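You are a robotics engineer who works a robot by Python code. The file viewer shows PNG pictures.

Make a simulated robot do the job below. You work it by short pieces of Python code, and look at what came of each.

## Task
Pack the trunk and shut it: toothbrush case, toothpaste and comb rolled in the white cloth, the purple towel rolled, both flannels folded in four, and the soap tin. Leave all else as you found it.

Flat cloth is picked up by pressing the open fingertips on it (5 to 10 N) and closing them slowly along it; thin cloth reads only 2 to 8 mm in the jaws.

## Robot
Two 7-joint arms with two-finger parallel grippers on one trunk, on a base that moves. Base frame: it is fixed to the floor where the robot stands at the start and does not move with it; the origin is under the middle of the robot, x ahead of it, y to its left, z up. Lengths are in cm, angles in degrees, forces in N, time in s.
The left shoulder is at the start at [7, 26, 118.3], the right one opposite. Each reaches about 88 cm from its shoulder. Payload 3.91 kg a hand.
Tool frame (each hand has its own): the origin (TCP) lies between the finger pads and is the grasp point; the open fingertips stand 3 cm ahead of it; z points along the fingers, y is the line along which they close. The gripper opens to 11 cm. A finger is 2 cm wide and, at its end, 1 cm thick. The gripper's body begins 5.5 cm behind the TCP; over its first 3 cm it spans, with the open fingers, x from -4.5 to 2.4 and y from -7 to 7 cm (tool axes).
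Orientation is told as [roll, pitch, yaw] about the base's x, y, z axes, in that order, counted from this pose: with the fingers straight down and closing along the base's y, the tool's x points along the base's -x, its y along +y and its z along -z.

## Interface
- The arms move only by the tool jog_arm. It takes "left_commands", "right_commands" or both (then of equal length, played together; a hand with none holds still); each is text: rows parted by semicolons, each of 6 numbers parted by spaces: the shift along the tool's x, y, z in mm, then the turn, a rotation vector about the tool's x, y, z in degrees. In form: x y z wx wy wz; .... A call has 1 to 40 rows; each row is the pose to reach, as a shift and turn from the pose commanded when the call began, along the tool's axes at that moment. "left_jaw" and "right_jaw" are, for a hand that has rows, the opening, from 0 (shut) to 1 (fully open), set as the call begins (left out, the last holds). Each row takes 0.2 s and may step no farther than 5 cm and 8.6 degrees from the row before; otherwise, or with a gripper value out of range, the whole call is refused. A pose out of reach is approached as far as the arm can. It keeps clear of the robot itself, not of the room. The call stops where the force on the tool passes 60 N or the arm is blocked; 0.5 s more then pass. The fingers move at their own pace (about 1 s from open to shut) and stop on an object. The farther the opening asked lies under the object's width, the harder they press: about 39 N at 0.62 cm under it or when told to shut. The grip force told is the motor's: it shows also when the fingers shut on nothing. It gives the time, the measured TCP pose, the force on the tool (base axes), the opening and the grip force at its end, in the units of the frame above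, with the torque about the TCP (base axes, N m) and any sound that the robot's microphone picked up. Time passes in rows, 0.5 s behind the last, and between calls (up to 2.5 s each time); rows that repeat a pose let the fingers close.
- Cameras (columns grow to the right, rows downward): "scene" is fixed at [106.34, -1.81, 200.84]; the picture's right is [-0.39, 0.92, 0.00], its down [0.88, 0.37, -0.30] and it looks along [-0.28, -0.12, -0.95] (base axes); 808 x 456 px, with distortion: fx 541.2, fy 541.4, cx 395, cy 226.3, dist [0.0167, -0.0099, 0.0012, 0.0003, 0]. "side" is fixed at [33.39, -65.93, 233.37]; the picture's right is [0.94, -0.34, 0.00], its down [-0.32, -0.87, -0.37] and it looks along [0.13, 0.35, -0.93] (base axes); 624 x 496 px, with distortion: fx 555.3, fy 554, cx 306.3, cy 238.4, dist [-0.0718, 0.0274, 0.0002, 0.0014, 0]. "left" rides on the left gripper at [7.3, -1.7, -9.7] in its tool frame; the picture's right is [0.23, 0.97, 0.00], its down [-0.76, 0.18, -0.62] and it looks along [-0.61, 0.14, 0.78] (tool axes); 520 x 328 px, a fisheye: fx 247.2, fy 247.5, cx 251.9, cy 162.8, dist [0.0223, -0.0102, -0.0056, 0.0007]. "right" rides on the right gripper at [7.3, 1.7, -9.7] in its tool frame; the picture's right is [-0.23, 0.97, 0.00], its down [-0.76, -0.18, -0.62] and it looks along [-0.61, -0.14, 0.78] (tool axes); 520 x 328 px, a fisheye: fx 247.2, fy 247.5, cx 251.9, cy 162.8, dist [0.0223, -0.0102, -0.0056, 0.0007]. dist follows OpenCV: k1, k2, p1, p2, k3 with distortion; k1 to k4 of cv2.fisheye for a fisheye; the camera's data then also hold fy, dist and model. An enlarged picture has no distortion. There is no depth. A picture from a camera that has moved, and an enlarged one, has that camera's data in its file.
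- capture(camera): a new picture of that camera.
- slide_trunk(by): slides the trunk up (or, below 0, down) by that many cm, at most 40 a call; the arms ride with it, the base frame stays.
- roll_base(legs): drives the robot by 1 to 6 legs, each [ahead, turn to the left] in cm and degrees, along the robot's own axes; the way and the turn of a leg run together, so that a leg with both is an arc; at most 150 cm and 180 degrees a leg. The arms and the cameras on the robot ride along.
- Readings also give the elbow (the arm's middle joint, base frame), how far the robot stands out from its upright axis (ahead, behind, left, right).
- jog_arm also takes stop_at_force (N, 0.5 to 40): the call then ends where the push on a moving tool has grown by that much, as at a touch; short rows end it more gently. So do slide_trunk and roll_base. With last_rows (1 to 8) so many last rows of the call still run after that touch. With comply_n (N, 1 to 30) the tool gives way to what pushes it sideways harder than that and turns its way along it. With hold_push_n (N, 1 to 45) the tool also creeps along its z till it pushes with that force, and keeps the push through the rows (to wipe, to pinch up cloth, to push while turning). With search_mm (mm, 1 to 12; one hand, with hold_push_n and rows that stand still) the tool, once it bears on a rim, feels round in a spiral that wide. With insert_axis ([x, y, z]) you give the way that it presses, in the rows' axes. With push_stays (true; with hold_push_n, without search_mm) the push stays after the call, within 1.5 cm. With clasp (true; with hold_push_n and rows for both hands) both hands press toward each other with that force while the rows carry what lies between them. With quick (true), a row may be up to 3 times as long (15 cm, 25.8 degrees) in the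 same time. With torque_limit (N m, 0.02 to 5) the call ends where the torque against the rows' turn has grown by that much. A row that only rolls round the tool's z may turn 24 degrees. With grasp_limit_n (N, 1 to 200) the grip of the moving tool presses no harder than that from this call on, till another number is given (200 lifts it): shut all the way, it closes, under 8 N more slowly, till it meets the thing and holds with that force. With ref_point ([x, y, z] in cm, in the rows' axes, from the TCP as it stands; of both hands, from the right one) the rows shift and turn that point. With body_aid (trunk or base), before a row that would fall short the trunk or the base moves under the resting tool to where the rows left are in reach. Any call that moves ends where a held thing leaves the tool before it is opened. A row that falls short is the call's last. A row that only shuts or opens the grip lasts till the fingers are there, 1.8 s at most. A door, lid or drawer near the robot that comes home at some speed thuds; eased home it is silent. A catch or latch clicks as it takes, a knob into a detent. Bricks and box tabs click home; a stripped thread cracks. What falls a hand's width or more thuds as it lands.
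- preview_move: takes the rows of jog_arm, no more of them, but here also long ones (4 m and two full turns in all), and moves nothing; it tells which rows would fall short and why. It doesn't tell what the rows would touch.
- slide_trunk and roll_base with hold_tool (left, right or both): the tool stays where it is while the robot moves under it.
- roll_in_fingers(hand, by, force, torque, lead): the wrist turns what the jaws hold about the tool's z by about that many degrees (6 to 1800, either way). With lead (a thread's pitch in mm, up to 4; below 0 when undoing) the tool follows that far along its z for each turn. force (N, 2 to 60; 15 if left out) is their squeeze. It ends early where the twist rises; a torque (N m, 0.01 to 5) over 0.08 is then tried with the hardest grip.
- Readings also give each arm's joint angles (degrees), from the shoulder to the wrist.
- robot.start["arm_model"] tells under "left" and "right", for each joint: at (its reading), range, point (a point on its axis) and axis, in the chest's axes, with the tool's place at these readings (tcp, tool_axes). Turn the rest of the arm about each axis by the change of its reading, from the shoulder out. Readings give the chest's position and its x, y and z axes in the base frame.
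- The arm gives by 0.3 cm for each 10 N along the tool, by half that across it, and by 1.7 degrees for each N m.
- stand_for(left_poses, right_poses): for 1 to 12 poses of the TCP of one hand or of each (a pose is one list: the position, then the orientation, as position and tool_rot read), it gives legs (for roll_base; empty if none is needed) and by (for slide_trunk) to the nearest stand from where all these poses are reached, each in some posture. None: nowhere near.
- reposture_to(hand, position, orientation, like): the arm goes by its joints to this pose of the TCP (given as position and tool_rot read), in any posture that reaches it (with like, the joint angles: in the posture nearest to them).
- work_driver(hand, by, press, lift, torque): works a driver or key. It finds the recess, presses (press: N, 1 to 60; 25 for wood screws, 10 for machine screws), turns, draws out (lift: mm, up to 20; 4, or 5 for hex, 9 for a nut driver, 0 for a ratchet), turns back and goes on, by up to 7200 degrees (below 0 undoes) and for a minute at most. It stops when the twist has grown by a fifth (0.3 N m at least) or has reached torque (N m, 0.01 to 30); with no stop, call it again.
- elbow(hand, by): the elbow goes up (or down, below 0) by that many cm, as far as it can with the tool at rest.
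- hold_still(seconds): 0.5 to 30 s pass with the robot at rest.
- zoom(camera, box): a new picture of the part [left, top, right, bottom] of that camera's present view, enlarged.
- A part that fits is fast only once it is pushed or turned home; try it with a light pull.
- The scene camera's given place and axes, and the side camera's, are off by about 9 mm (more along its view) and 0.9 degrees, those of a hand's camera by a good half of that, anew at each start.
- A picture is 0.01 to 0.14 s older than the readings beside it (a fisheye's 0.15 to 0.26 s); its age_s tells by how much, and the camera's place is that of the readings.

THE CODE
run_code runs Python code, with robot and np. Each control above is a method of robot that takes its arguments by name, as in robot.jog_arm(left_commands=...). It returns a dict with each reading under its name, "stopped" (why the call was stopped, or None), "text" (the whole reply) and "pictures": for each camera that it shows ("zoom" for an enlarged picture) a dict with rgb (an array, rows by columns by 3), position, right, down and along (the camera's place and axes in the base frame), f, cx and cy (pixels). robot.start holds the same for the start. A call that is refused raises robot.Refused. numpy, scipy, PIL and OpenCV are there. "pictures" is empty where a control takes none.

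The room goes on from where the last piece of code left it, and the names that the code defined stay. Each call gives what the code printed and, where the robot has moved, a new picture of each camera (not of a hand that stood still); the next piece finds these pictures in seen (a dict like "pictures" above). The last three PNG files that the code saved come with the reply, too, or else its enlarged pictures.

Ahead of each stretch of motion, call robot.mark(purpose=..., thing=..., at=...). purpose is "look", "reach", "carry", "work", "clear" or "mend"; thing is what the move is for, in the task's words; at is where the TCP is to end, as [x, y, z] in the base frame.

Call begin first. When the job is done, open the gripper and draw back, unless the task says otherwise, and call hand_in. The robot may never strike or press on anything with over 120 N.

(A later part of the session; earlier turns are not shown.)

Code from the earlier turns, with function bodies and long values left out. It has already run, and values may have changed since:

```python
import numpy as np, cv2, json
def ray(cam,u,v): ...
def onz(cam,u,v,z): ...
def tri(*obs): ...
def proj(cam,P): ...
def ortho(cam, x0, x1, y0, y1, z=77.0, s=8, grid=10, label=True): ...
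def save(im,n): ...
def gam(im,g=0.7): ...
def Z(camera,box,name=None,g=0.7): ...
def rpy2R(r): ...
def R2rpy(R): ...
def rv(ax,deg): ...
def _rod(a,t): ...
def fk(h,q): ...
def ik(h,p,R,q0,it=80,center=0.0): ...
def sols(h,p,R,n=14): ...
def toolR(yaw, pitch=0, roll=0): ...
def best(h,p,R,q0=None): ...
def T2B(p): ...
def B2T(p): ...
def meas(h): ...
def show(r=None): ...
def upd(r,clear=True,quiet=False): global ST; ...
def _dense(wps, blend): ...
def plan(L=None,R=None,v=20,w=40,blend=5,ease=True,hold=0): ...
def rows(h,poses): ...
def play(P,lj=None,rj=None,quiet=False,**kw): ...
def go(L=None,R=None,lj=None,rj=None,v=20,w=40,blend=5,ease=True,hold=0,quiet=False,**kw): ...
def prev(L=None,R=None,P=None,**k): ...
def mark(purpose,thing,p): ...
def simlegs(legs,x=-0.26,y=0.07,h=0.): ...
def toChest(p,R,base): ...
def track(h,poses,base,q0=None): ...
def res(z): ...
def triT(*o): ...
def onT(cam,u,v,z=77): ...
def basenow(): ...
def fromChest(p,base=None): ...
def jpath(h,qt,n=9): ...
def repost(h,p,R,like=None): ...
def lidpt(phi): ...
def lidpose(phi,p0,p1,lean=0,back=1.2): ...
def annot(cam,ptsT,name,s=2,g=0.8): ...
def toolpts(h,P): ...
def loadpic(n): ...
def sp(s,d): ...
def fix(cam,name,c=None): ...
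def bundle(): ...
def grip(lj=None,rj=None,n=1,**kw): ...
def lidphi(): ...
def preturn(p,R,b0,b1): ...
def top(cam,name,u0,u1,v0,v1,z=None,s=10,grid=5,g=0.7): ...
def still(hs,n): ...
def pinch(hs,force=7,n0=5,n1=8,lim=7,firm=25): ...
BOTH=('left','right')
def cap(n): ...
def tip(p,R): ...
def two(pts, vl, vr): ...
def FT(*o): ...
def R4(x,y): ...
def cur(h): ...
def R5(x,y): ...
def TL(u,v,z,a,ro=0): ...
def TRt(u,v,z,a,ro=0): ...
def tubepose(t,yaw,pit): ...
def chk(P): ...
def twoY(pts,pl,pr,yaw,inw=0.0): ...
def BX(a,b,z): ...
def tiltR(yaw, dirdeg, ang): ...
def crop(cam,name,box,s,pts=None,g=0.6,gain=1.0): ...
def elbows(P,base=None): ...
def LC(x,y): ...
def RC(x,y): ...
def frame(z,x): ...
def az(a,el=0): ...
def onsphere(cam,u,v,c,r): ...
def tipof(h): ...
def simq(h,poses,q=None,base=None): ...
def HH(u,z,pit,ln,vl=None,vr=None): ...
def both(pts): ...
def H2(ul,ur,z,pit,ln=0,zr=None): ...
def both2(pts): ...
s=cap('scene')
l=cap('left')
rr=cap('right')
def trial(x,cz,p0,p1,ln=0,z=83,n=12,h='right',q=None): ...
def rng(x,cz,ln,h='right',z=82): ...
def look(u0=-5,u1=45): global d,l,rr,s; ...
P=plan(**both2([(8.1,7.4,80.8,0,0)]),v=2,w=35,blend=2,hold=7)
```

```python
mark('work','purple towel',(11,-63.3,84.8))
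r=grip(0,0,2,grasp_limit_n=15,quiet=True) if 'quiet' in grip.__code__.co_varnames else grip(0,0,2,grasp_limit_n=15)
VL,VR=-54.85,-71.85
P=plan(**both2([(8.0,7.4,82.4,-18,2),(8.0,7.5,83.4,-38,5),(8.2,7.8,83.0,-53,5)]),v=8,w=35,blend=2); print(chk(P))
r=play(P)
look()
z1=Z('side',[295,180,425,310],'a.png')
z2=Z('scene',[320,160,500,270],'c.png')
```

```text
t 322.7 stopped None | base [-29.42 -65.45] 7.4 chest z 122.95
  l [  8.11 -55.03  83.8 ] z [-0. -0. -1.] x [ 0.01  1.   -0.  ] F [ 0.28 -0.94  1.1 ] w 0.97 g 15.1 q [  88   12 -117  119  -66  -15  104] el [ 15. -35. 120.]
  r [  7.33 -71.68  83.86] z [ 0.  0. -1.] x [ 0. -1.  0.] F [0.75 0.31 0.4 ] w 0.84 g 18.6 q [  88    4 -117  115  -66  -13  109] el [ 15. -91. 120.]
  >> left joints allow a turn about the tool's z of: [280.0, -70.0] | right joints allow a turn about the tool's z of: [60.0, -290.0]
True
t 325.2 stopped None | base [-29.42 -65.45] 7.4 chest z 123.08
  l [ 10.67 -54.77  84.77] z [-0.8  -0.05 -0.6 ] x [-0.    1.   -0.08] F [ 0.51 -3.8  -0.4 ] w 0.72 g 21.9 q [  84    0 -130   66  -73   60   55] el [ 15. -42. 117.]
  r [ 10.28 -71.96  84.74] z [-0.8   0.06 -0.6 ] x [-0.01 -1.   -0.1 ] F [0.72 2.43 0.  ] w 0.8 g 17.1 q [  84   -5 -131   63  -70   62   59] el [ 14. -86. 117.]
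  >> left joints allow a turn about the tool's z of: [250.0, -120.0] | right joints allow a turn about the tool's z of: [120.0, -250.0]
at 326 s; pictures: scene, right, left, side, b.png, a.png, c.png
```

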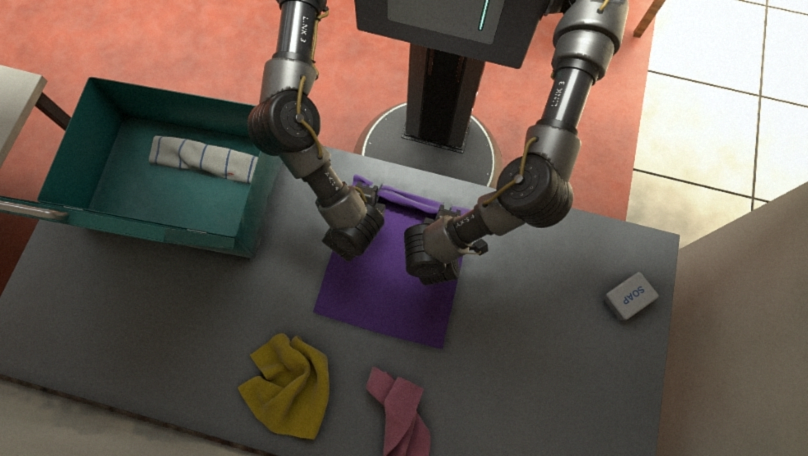

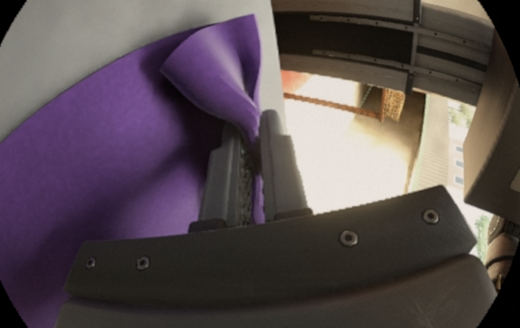

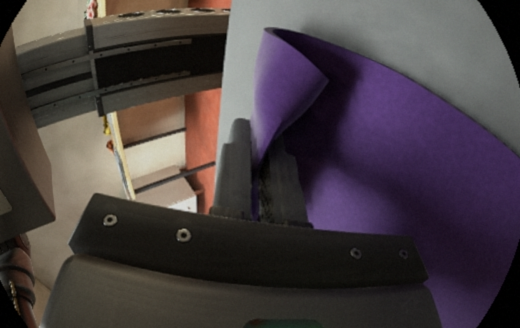

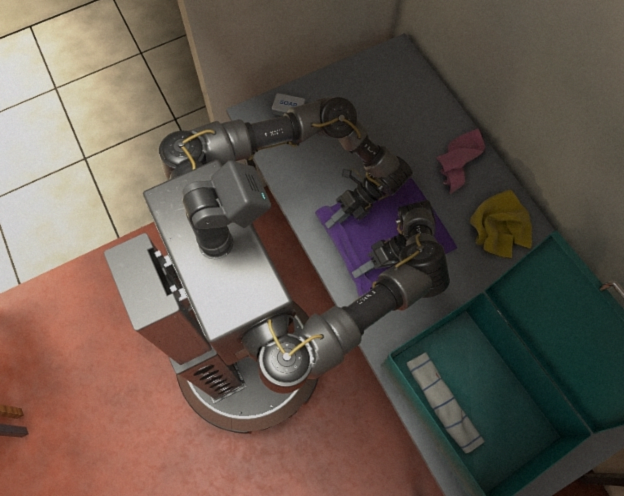

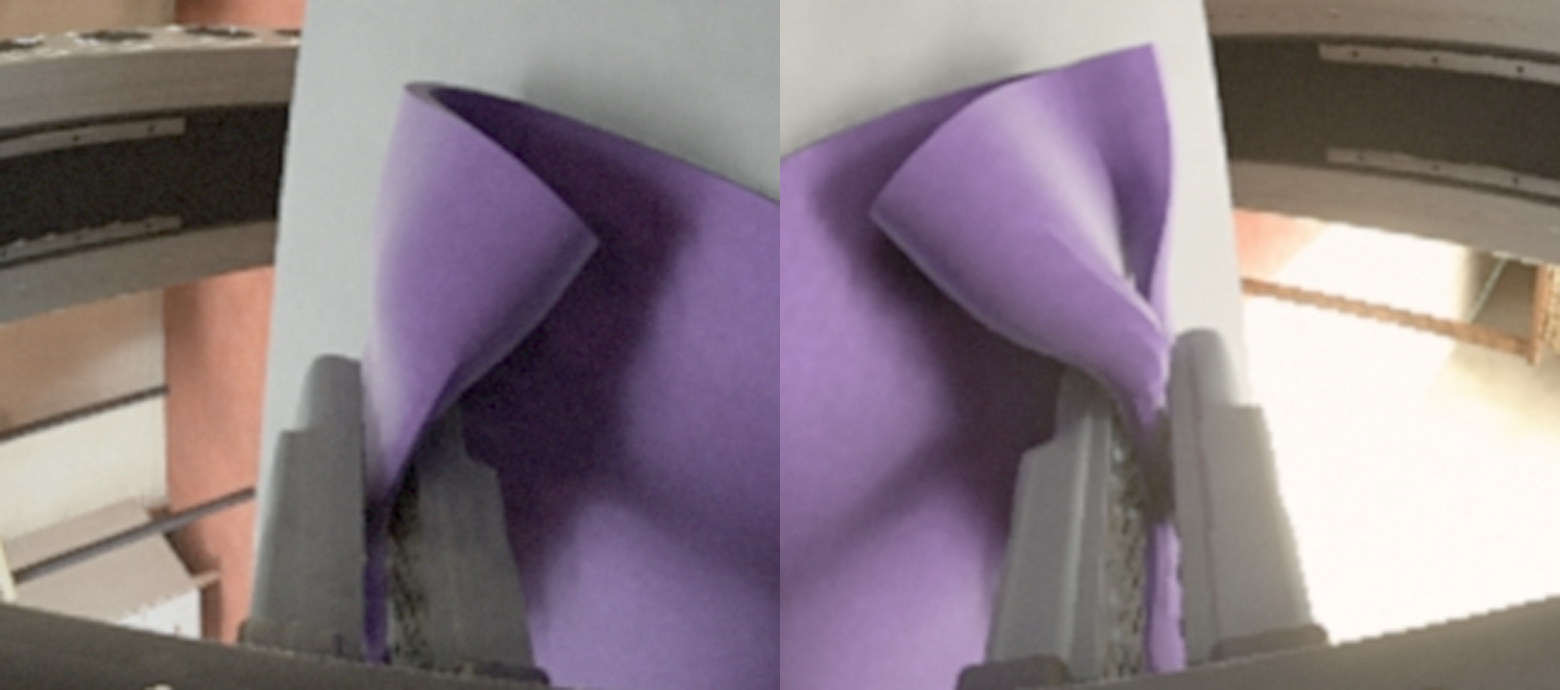

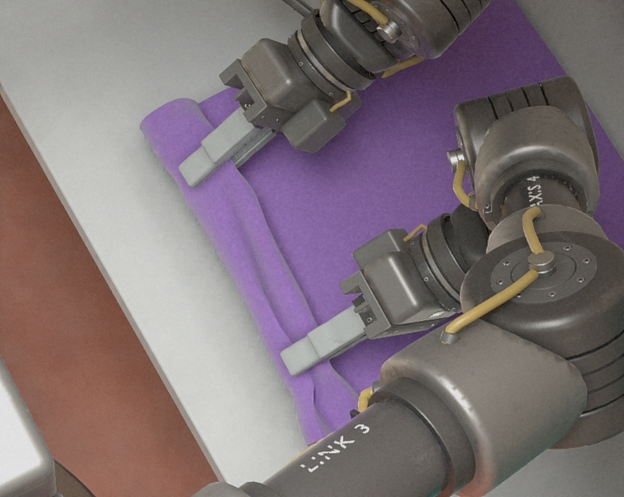

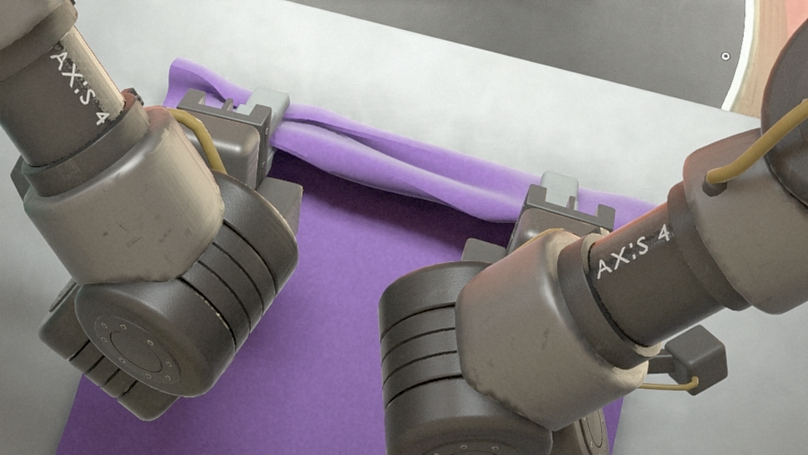

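```python
mark('work','purple towel',(15,-63.3,88.5))
VL,VR=-55.0,-71.7
P=plan(**both2([(9.6,9.3,82.6,-52,5),(12.0,11.8,82.65,-45,5),(14.0,13.8,82.8,-36,5),(15,14.8,85.6,-20,5)]),v=7,w=35,blend=1.5); print(chk(P))
r=play(P,2.6,2.6,grasp_limit_n=15)
look()
z1=Z('side',[295,180,425,310],'a.png')
z2=Z('scene',[320,160,500,270],'c.png')
```

```text
True
t 328.3 stopped None | base [-29.42 -65.45] 7.4 chest z 123.14
  l [ 16.01 -54.75  88.42] z [-0.35 -0.08 -0.93] x [ 0.    1.   -0.09] F [0.42 0.15 0.3 ] w 2.62 g 0.0 q [  93   14 -115   92  -65   22   77] el [ 15. -33. 124.]
  r [ 15.79 -71.86  88.41] z [-0.34  0.08 -0.94] x [ 0.   -1.   -0.08] F [ 0.22 -0.63 -0.3 ] w 2.58 g 0.1 q [  92    8 -115   89  -64   23   81] el [ 15. -94. 123.]
  >> left joints allow a turn about the tool's z of: [260.0, -100.0] | right joints allow a turn about the tool's z of: [90.0, -270.0]
at 328 s; pictures: scene, right, left, side, b.png, a.png, c.png
```

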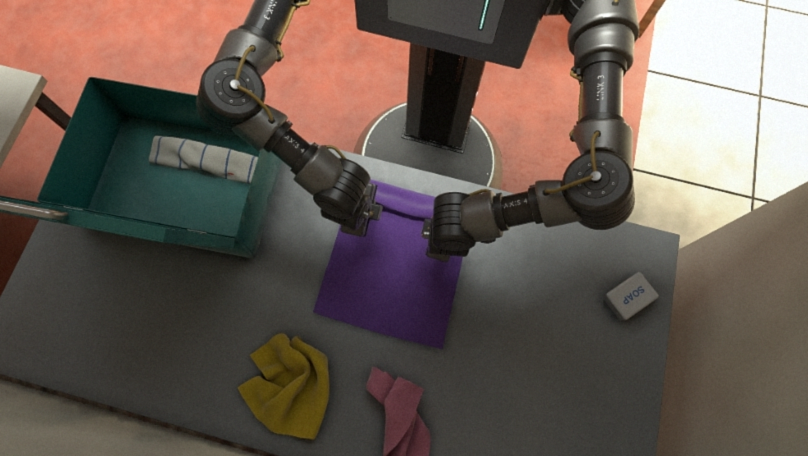

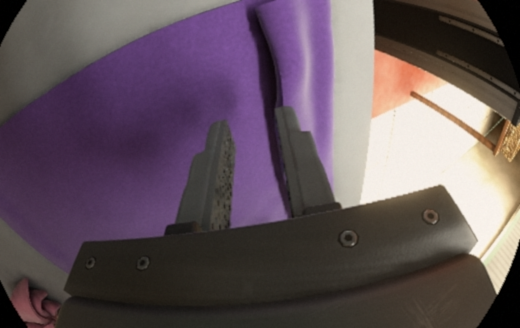

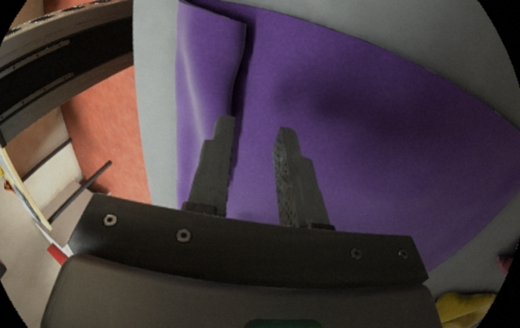

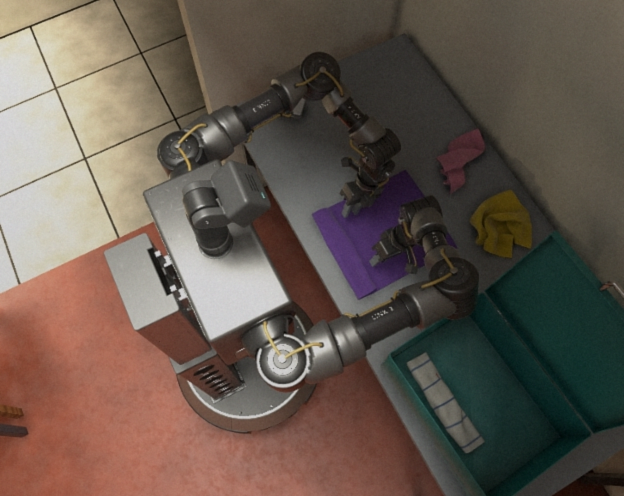

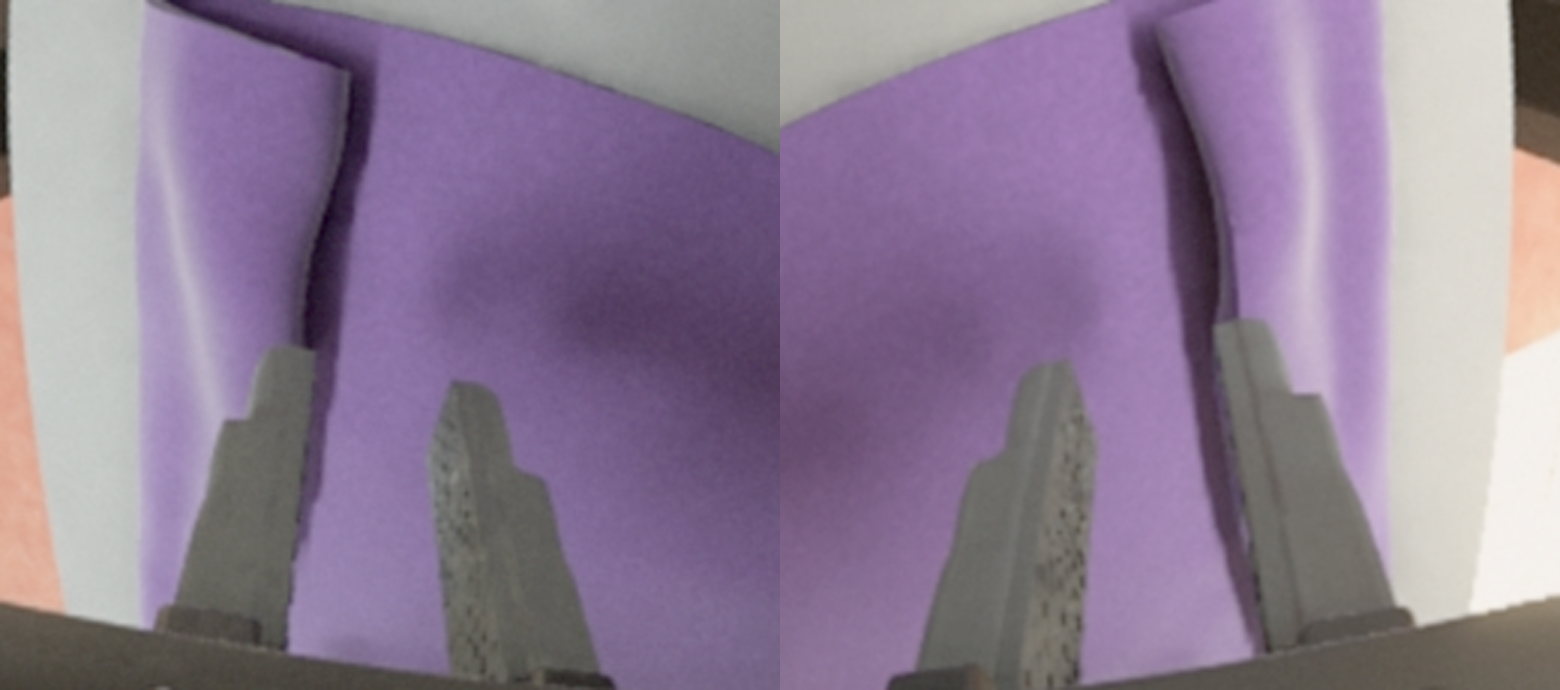

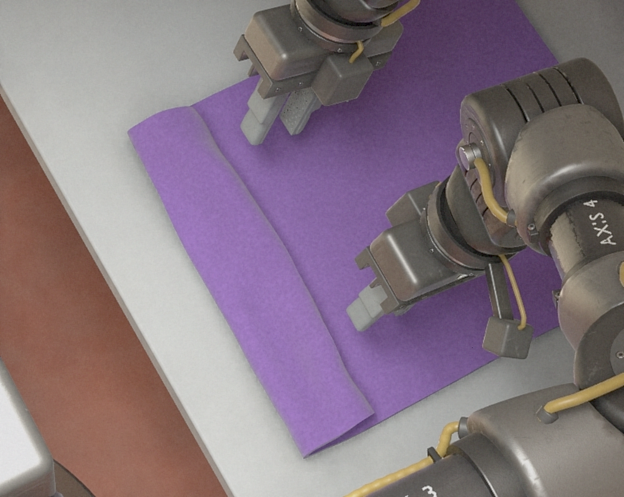

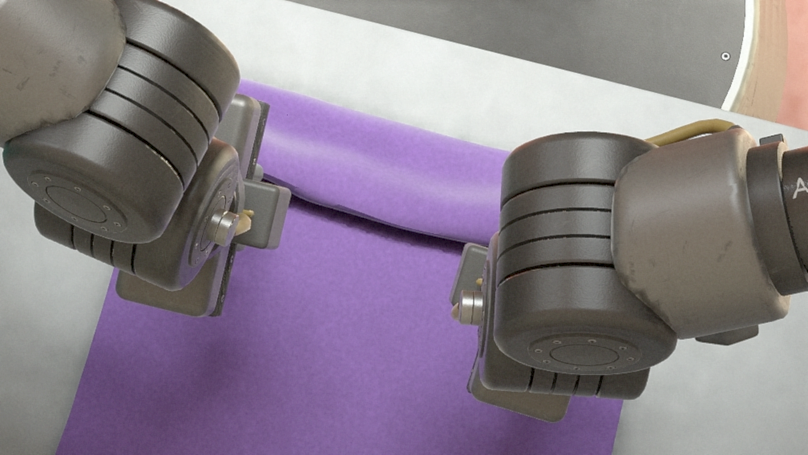

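```python
d=cap('side')
save(top(d,'side',-2,42,-84,-42,81.2,18,2),'a.png')
save(top(s,'scene',-2,42,-84,-42,80.4,18,2),'b.png')
z1=Z('side',[345,255,390,300],'c.png')
```

```text
at 328 s; pictures: a.png, b.png, c.png
```

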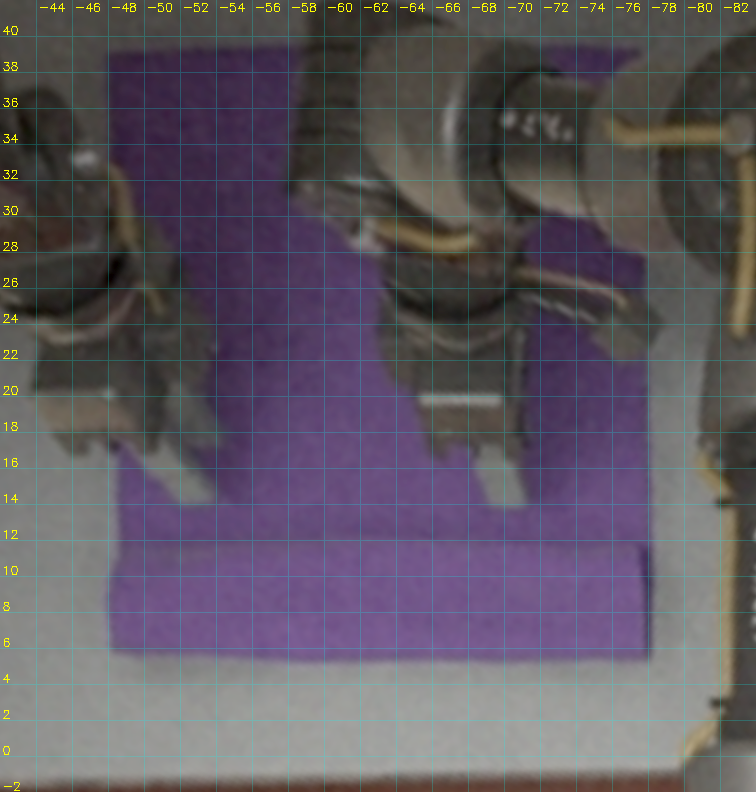

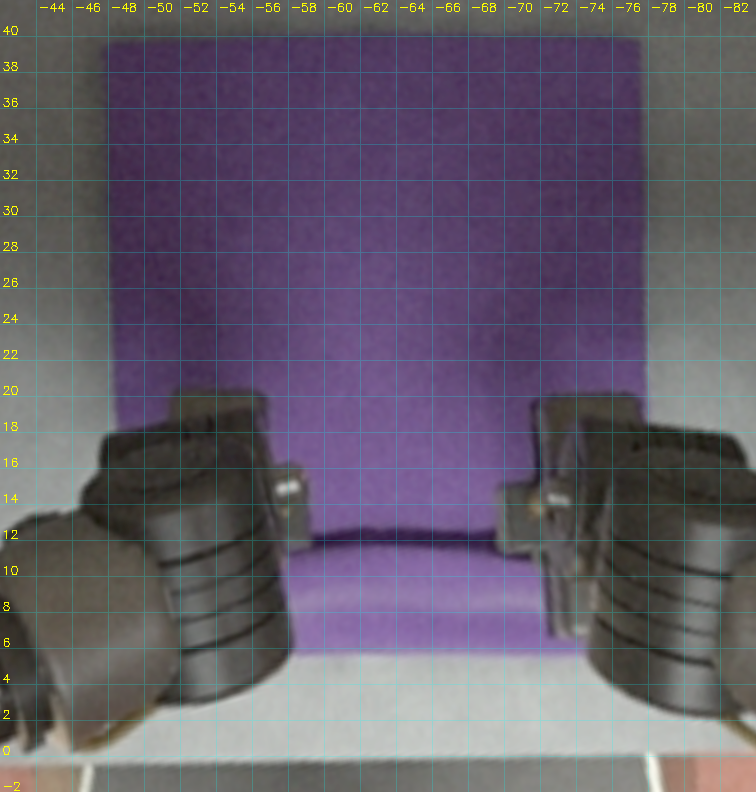

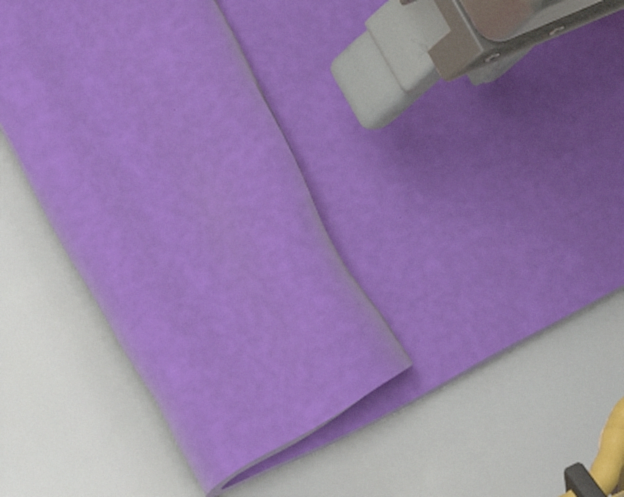

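```python
zl=Z('side',[308,190,353,235],'a.png')
zs=Z('scene',[380,170,440,230],'b.png')
print(FT((z1,'side',411,366),(rr,'right',130+(1160-780)/3,22/3)))
save(np.hstack([np.array(crop(l,'left',(160,0,280,130),6)),np.array(crop(rr,'right',(230,0,350,130),6))]),'c.png')
```

```text
(array([ 11.64, -77.66,  81.55]), [0.02, 0.02])
at 328 s; pictures: a.png, b.png, c.png
```

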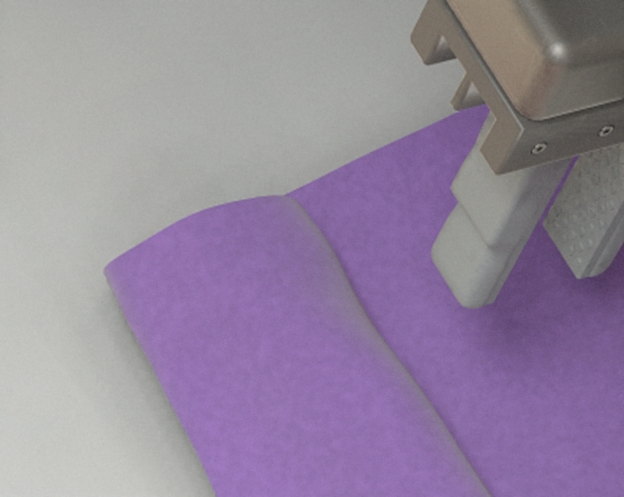

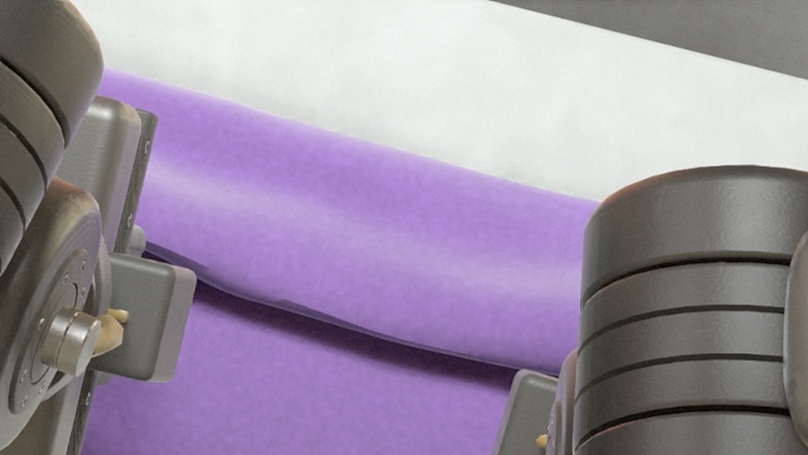

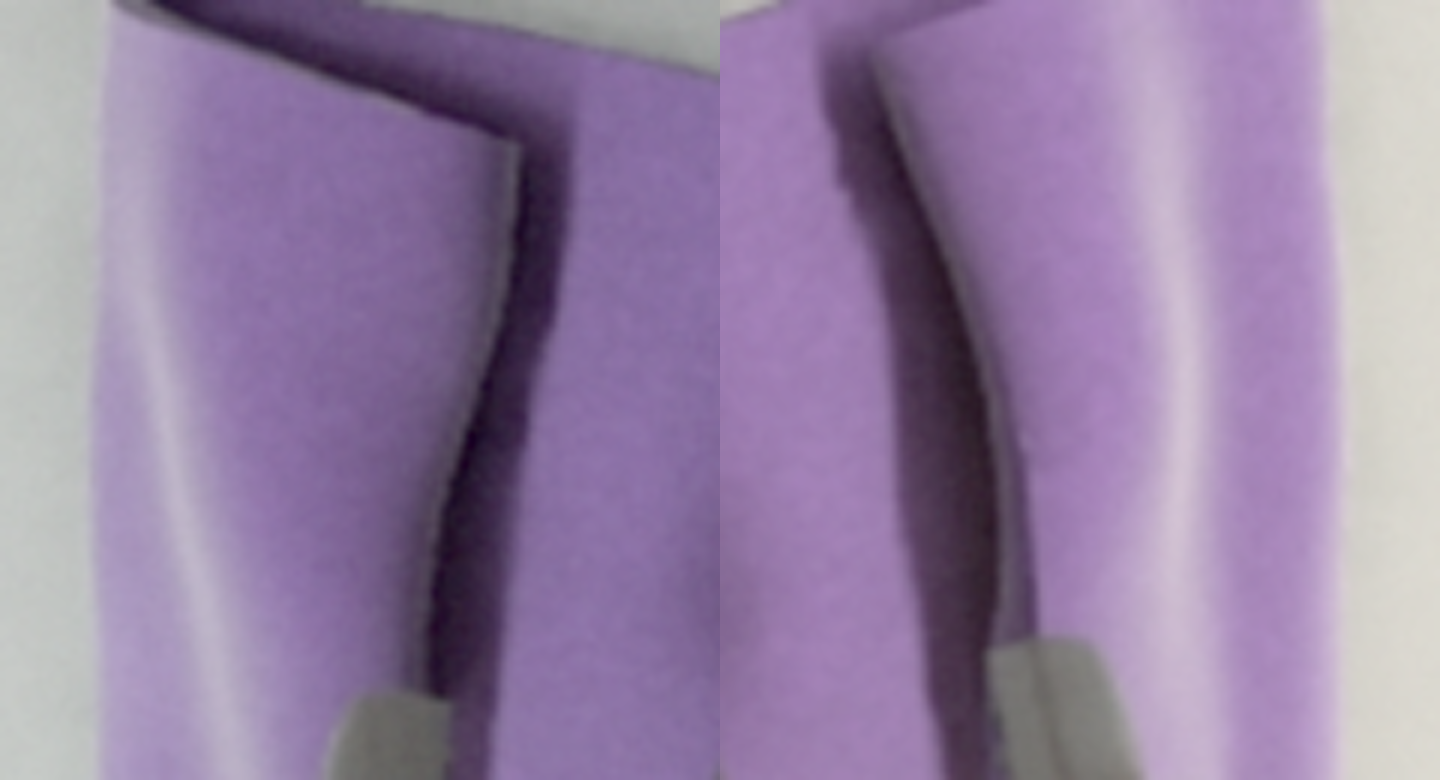

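```python
mark('reach','purple towel',(6.6,-63.3,83.6))
VL,VR=-54.4,-72.0
P=plan(**both2([(9.0,8.8,85.2,-4,3),(6.9,6.7,83.2,5,0),(6.9,6.7,80.9,5,0)]),v=12,w=40,blend=2); print(chk(P))
r=play(P,3.0,3.0)
look()
```

```text
True
t 330.9 stopped None | base [-29.43 -65.45] 7.4 chest z 122.96
  l [  6.63 -54.39  83.93] z [ 0.09 -0.01 -1.  ] x [ 0.    1.   -0.01] F [0.92 0.08 2.  ] w 3.04 g 0.1 q [  88   10 -120  125  -67  -23  112] el [ 15. -36. 120.]
  r [  6.45 -72.11  83.87] z [ 0.08 -0.01 -1.  ] x [ 0.   -1.    0.01] F [ 0.13 -0.52  1.7 ] w 2.98 g 0.0 q [  89    2 -119  120  -67  -19  116] el [ 15. -90. 121.]
  >> left joints allow a turn about the tool's z of: [280.0, -60.0] | right joints allow a turn about the tool's z of: [50.0, -290.0]
at 331 s; pictures: scene, right, left, side, b.png
```

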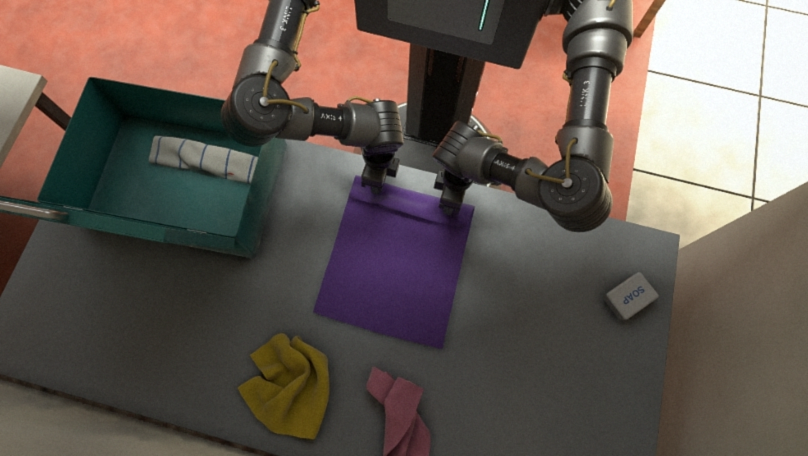

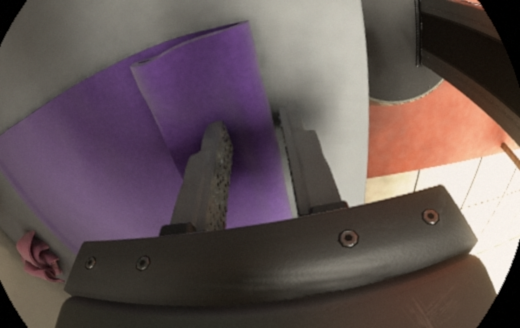

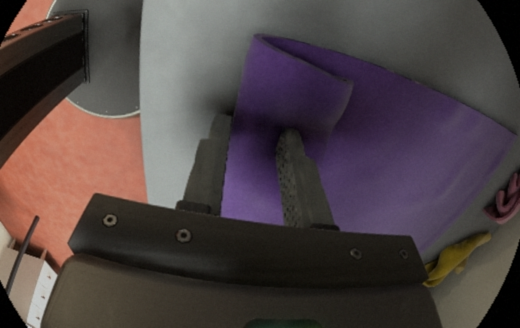

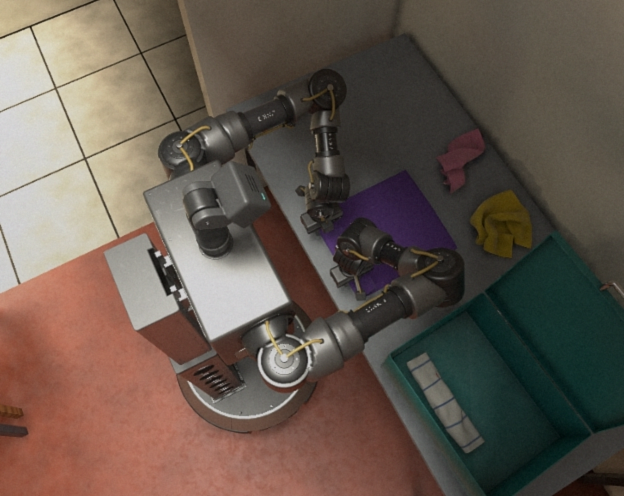

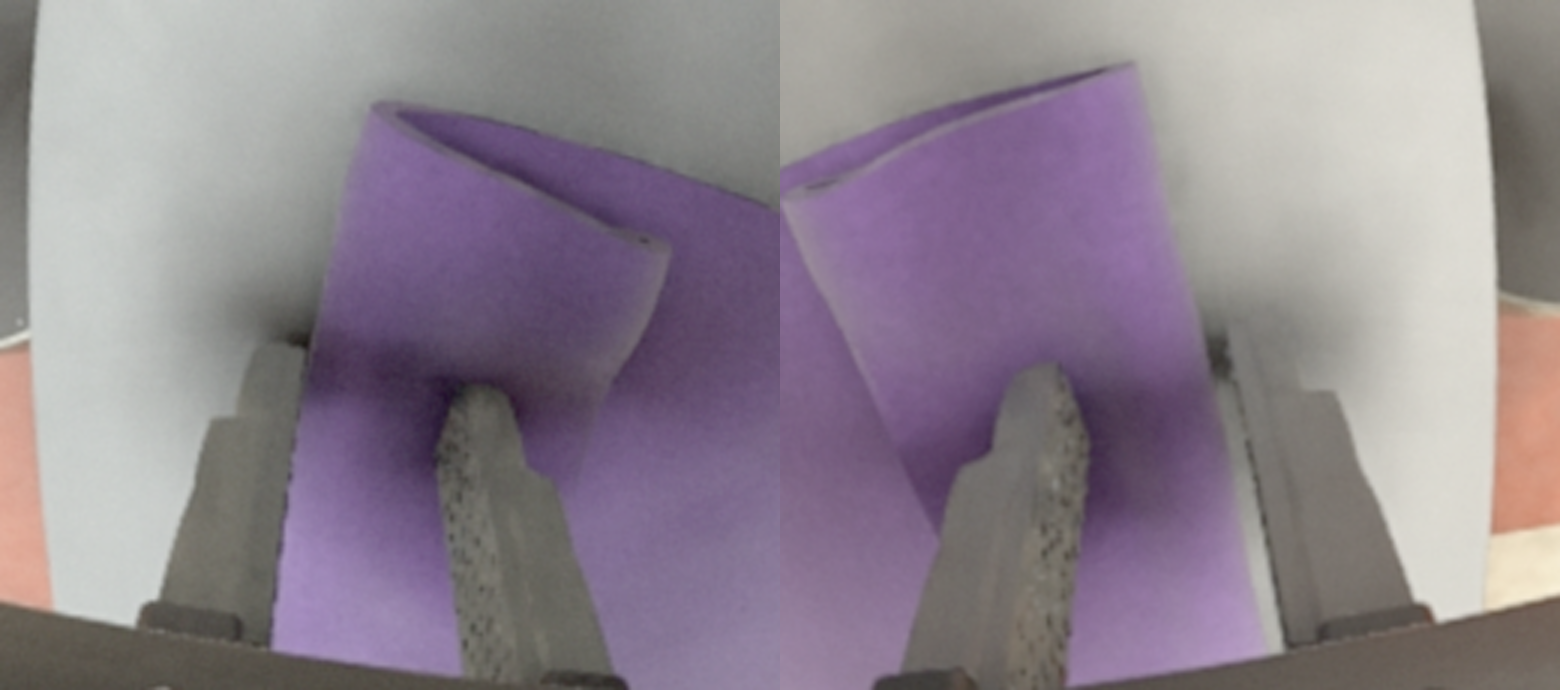

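```python
mark('work','purple towel',(6.2,-63.3,83.5))
P=plan(**both2([(6.9,6.8,80.6,12,0)]),v=3,w=20,blend=1)
r=play(P,quiet=True)
r=pinch(BOTH,force=5,n0=2,n1=8,lim=7,firm=18)
look()
z2=Z('scene',[320,160,500,270],'c.png')
```

```text
pressed [('left', np.float64(83.49), 4.0), ('right', np.float64(83.44), 2.5)]
closed [('left', np.float64(83.43), 5.3, 0.68, 5.6), ('right', np.float64(83.36), 4.6, 0.55, 9.2)]
at 337 s; pictures: scene, right, left, side, b.png, c.png
```

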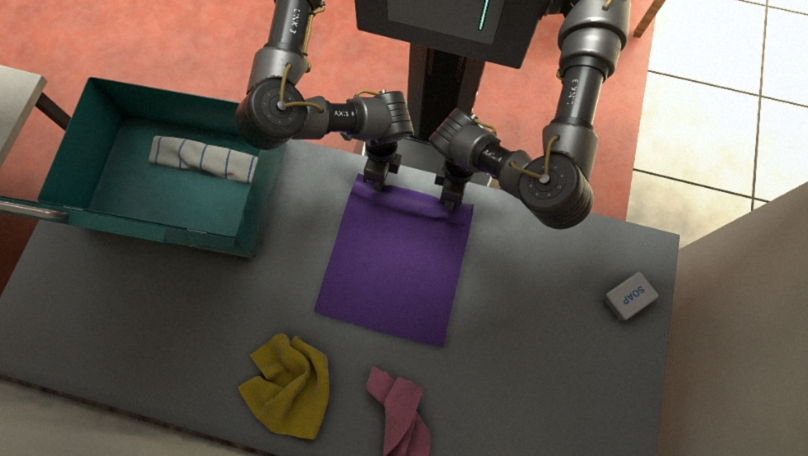

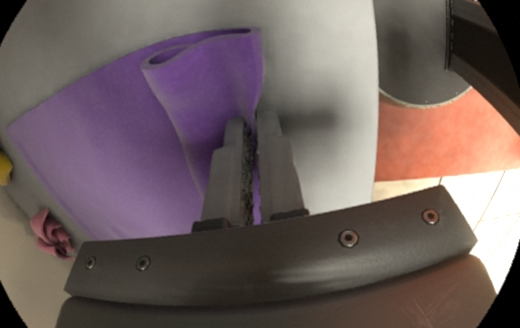

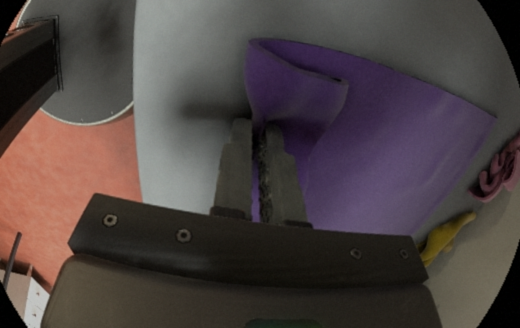

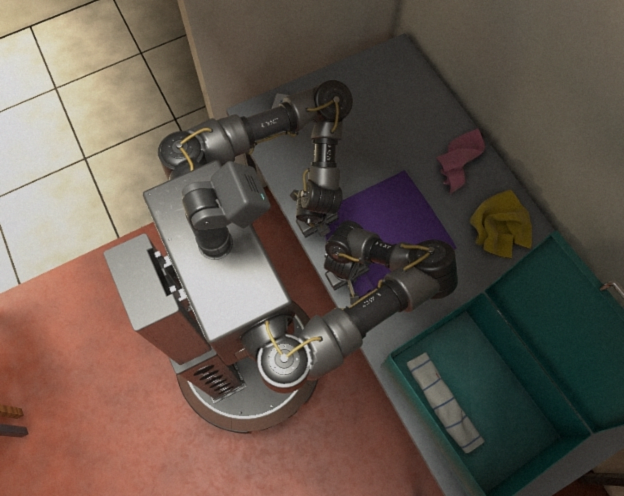

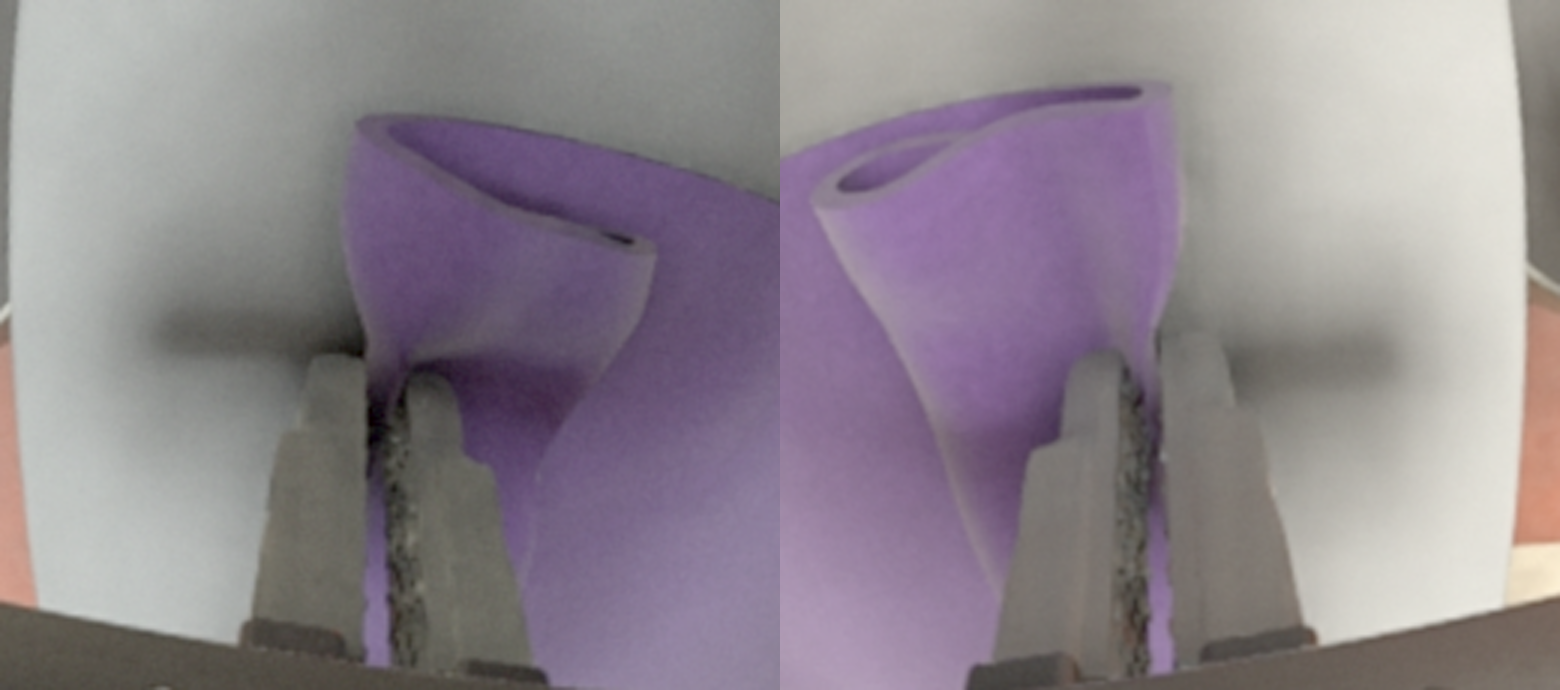

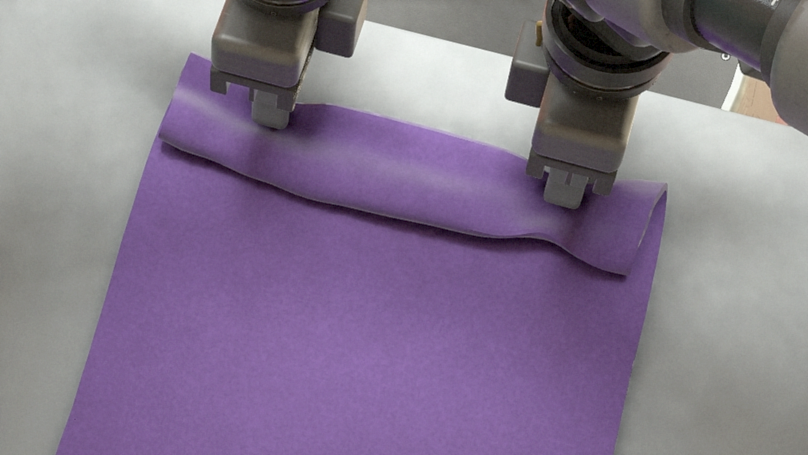

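```python
mark('work','purple towel',(9,-63.3,88))
P=plan(**both2([(6.7,6.6,83.0,4,0),(7.0,6.9,85.2,-12,2),(8.0,7.9,85.4,-28,4)]),v=8,w=35,blend=2); print(chk(P))
r=play(P)
look()
z1=Z('side',[295,180,425,310],'a.png')
z2=Z('scene',[320,160,500,270],'c.png')
```

```text
True
t 340.1 stopped None | base [-29.42 -65.45] 7.4 chest z 123.12
  l [  9.49 -54.18  88.1 ] z [-0.47 -0.07 -0.88] x [-0.01  1.   -0.07] F [0.21 0.07 0.2 ] w 0.47 g 8.6 q [  91   16 -115  101  -65   24   84] el [ 14. -32. 122.]
  r [  9.31 -72.19  87.99] z [-0.47  0.06 -0.88] x [-0.01 -1.   -0.07] F [ 0.29 -0.85 -0.2 ] w 0.49 g 6.2 q [  90    9 -114   97  -64   25   87] el [ 15. -95. 122.]
  >> left joints allow a turn about the tool's z of: [260.0, -90.0] | right joints allow a turn about the tool's z of: [90.0, -270.0]
at 340 s; pictures: scene, right, left, side, b.png, a.png, c.png
```

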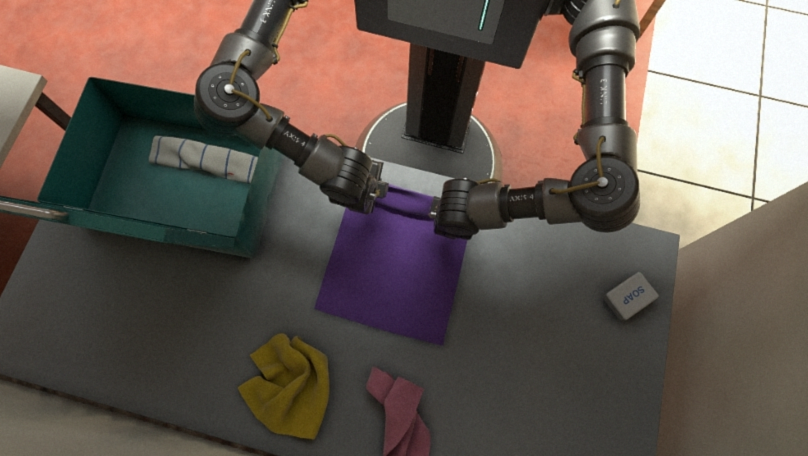

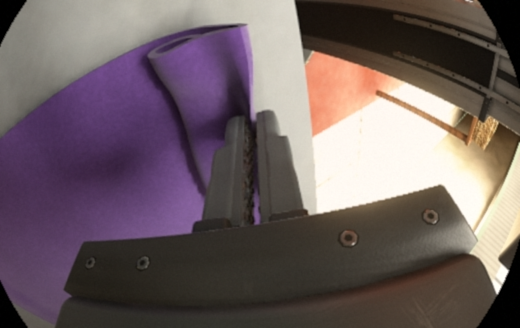

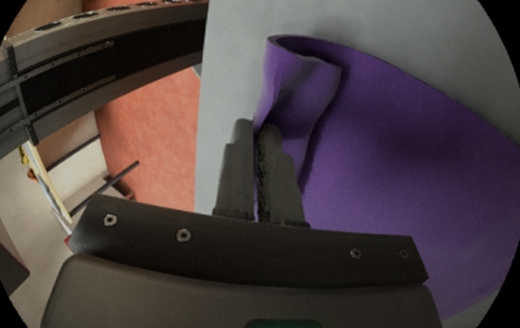

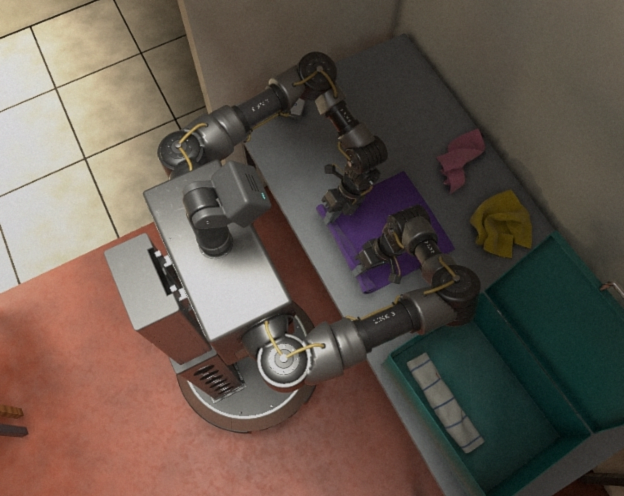

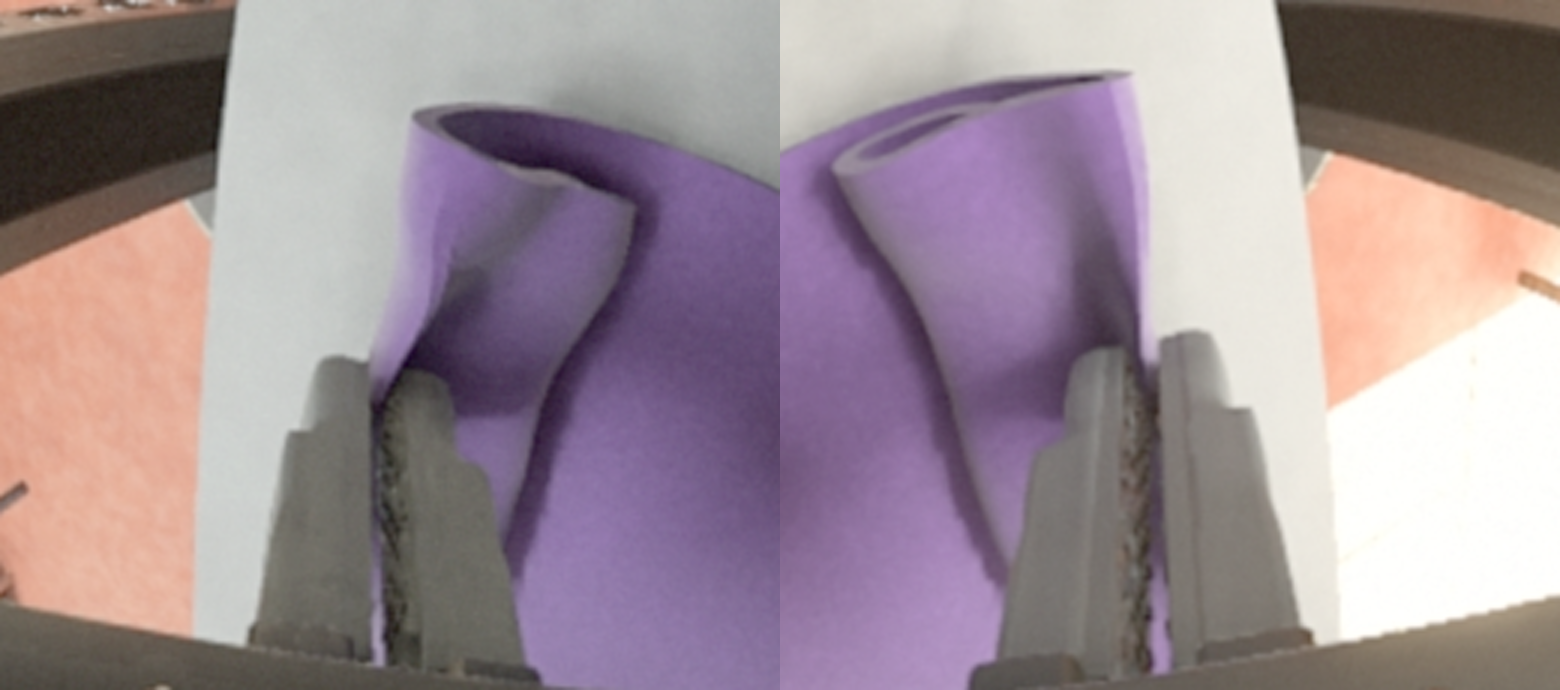

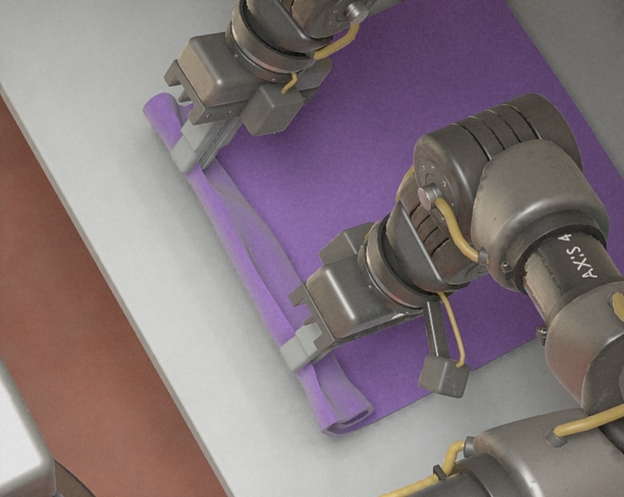

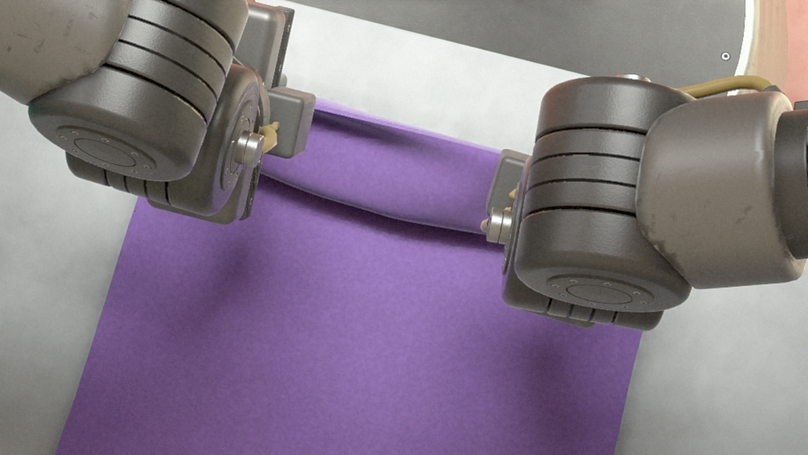

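```python
print('apex R',FT((z1,'side',372,410),(rr,'right',148.6,56.7)))
print('fold R',FT((z1,'side',328,434),(rr,'right',130+(1132-780)/3,74/3)))
z3=Z('side',[345,250,390,295],'a.png')
```

```text
apex R (array([ 11.55, -77.45,  81.84]), [0.01, 0.01])
fold R (array([  6.88, -78.07,  85.38]), [0.26, 0.26])
at 340 s; pictures: a.png
```

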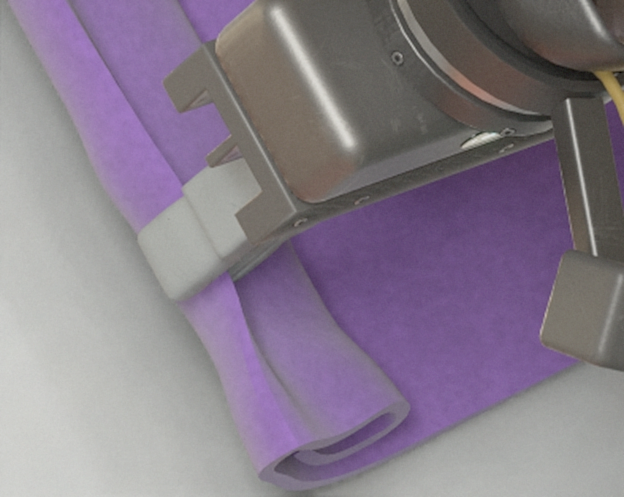

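```python
mark('work','purple towel',(14.5,-63.3,85))
P=plan(**both2([(7.4,7.3,87.4,-42,5),(8.0,7.9,87.0,-52,5),(10.0,9.9,85.9,-52,5),(11.8,11.7,84.3,-51,5),(12.4,12.3,82.9,-50,5)]),v=7,w=35,blend=1.5); print(chk(P))
r=play(P,grasp_limit_n=15)
look()
z1=Z('side',[295,180,425,310],'a.png')
z2=Z('scene',[320,160,500,270],'c.png')
```

```text
True
t 342.7 stopped None | base [-29.42 -65.45] 7.4 chest z 123.12
  l [ 14.71 -54.23  84.75] z [-0.77 -0.05 -0.64] x [ 0.01  1.   -0.09] F [ 0.27 -0.24  0.3 ] w 0.44 g 14.0 q [  86   -6 -143   56  -70   70   49] el [ 14. -45. 118.]
  r [ 14.57 -72.17  84.89] z [-0.77  0.05 -0.64] x [ 0.   -1.   -0.09] F [ 0.43 -0.56  0.4 ] w 0.44 g 13.4 q [  86  -11 -144   53  -66   74   55] el [ 14. -82. 118.]
  >> left joints allow a turn about the tool's z of: [230.0, -130.0] | right joints allow a turn about the tool's z of: [130.0, -240.0]
at 343 s; pictures: scene, right, left, side, b.png, a.png, c.png
```

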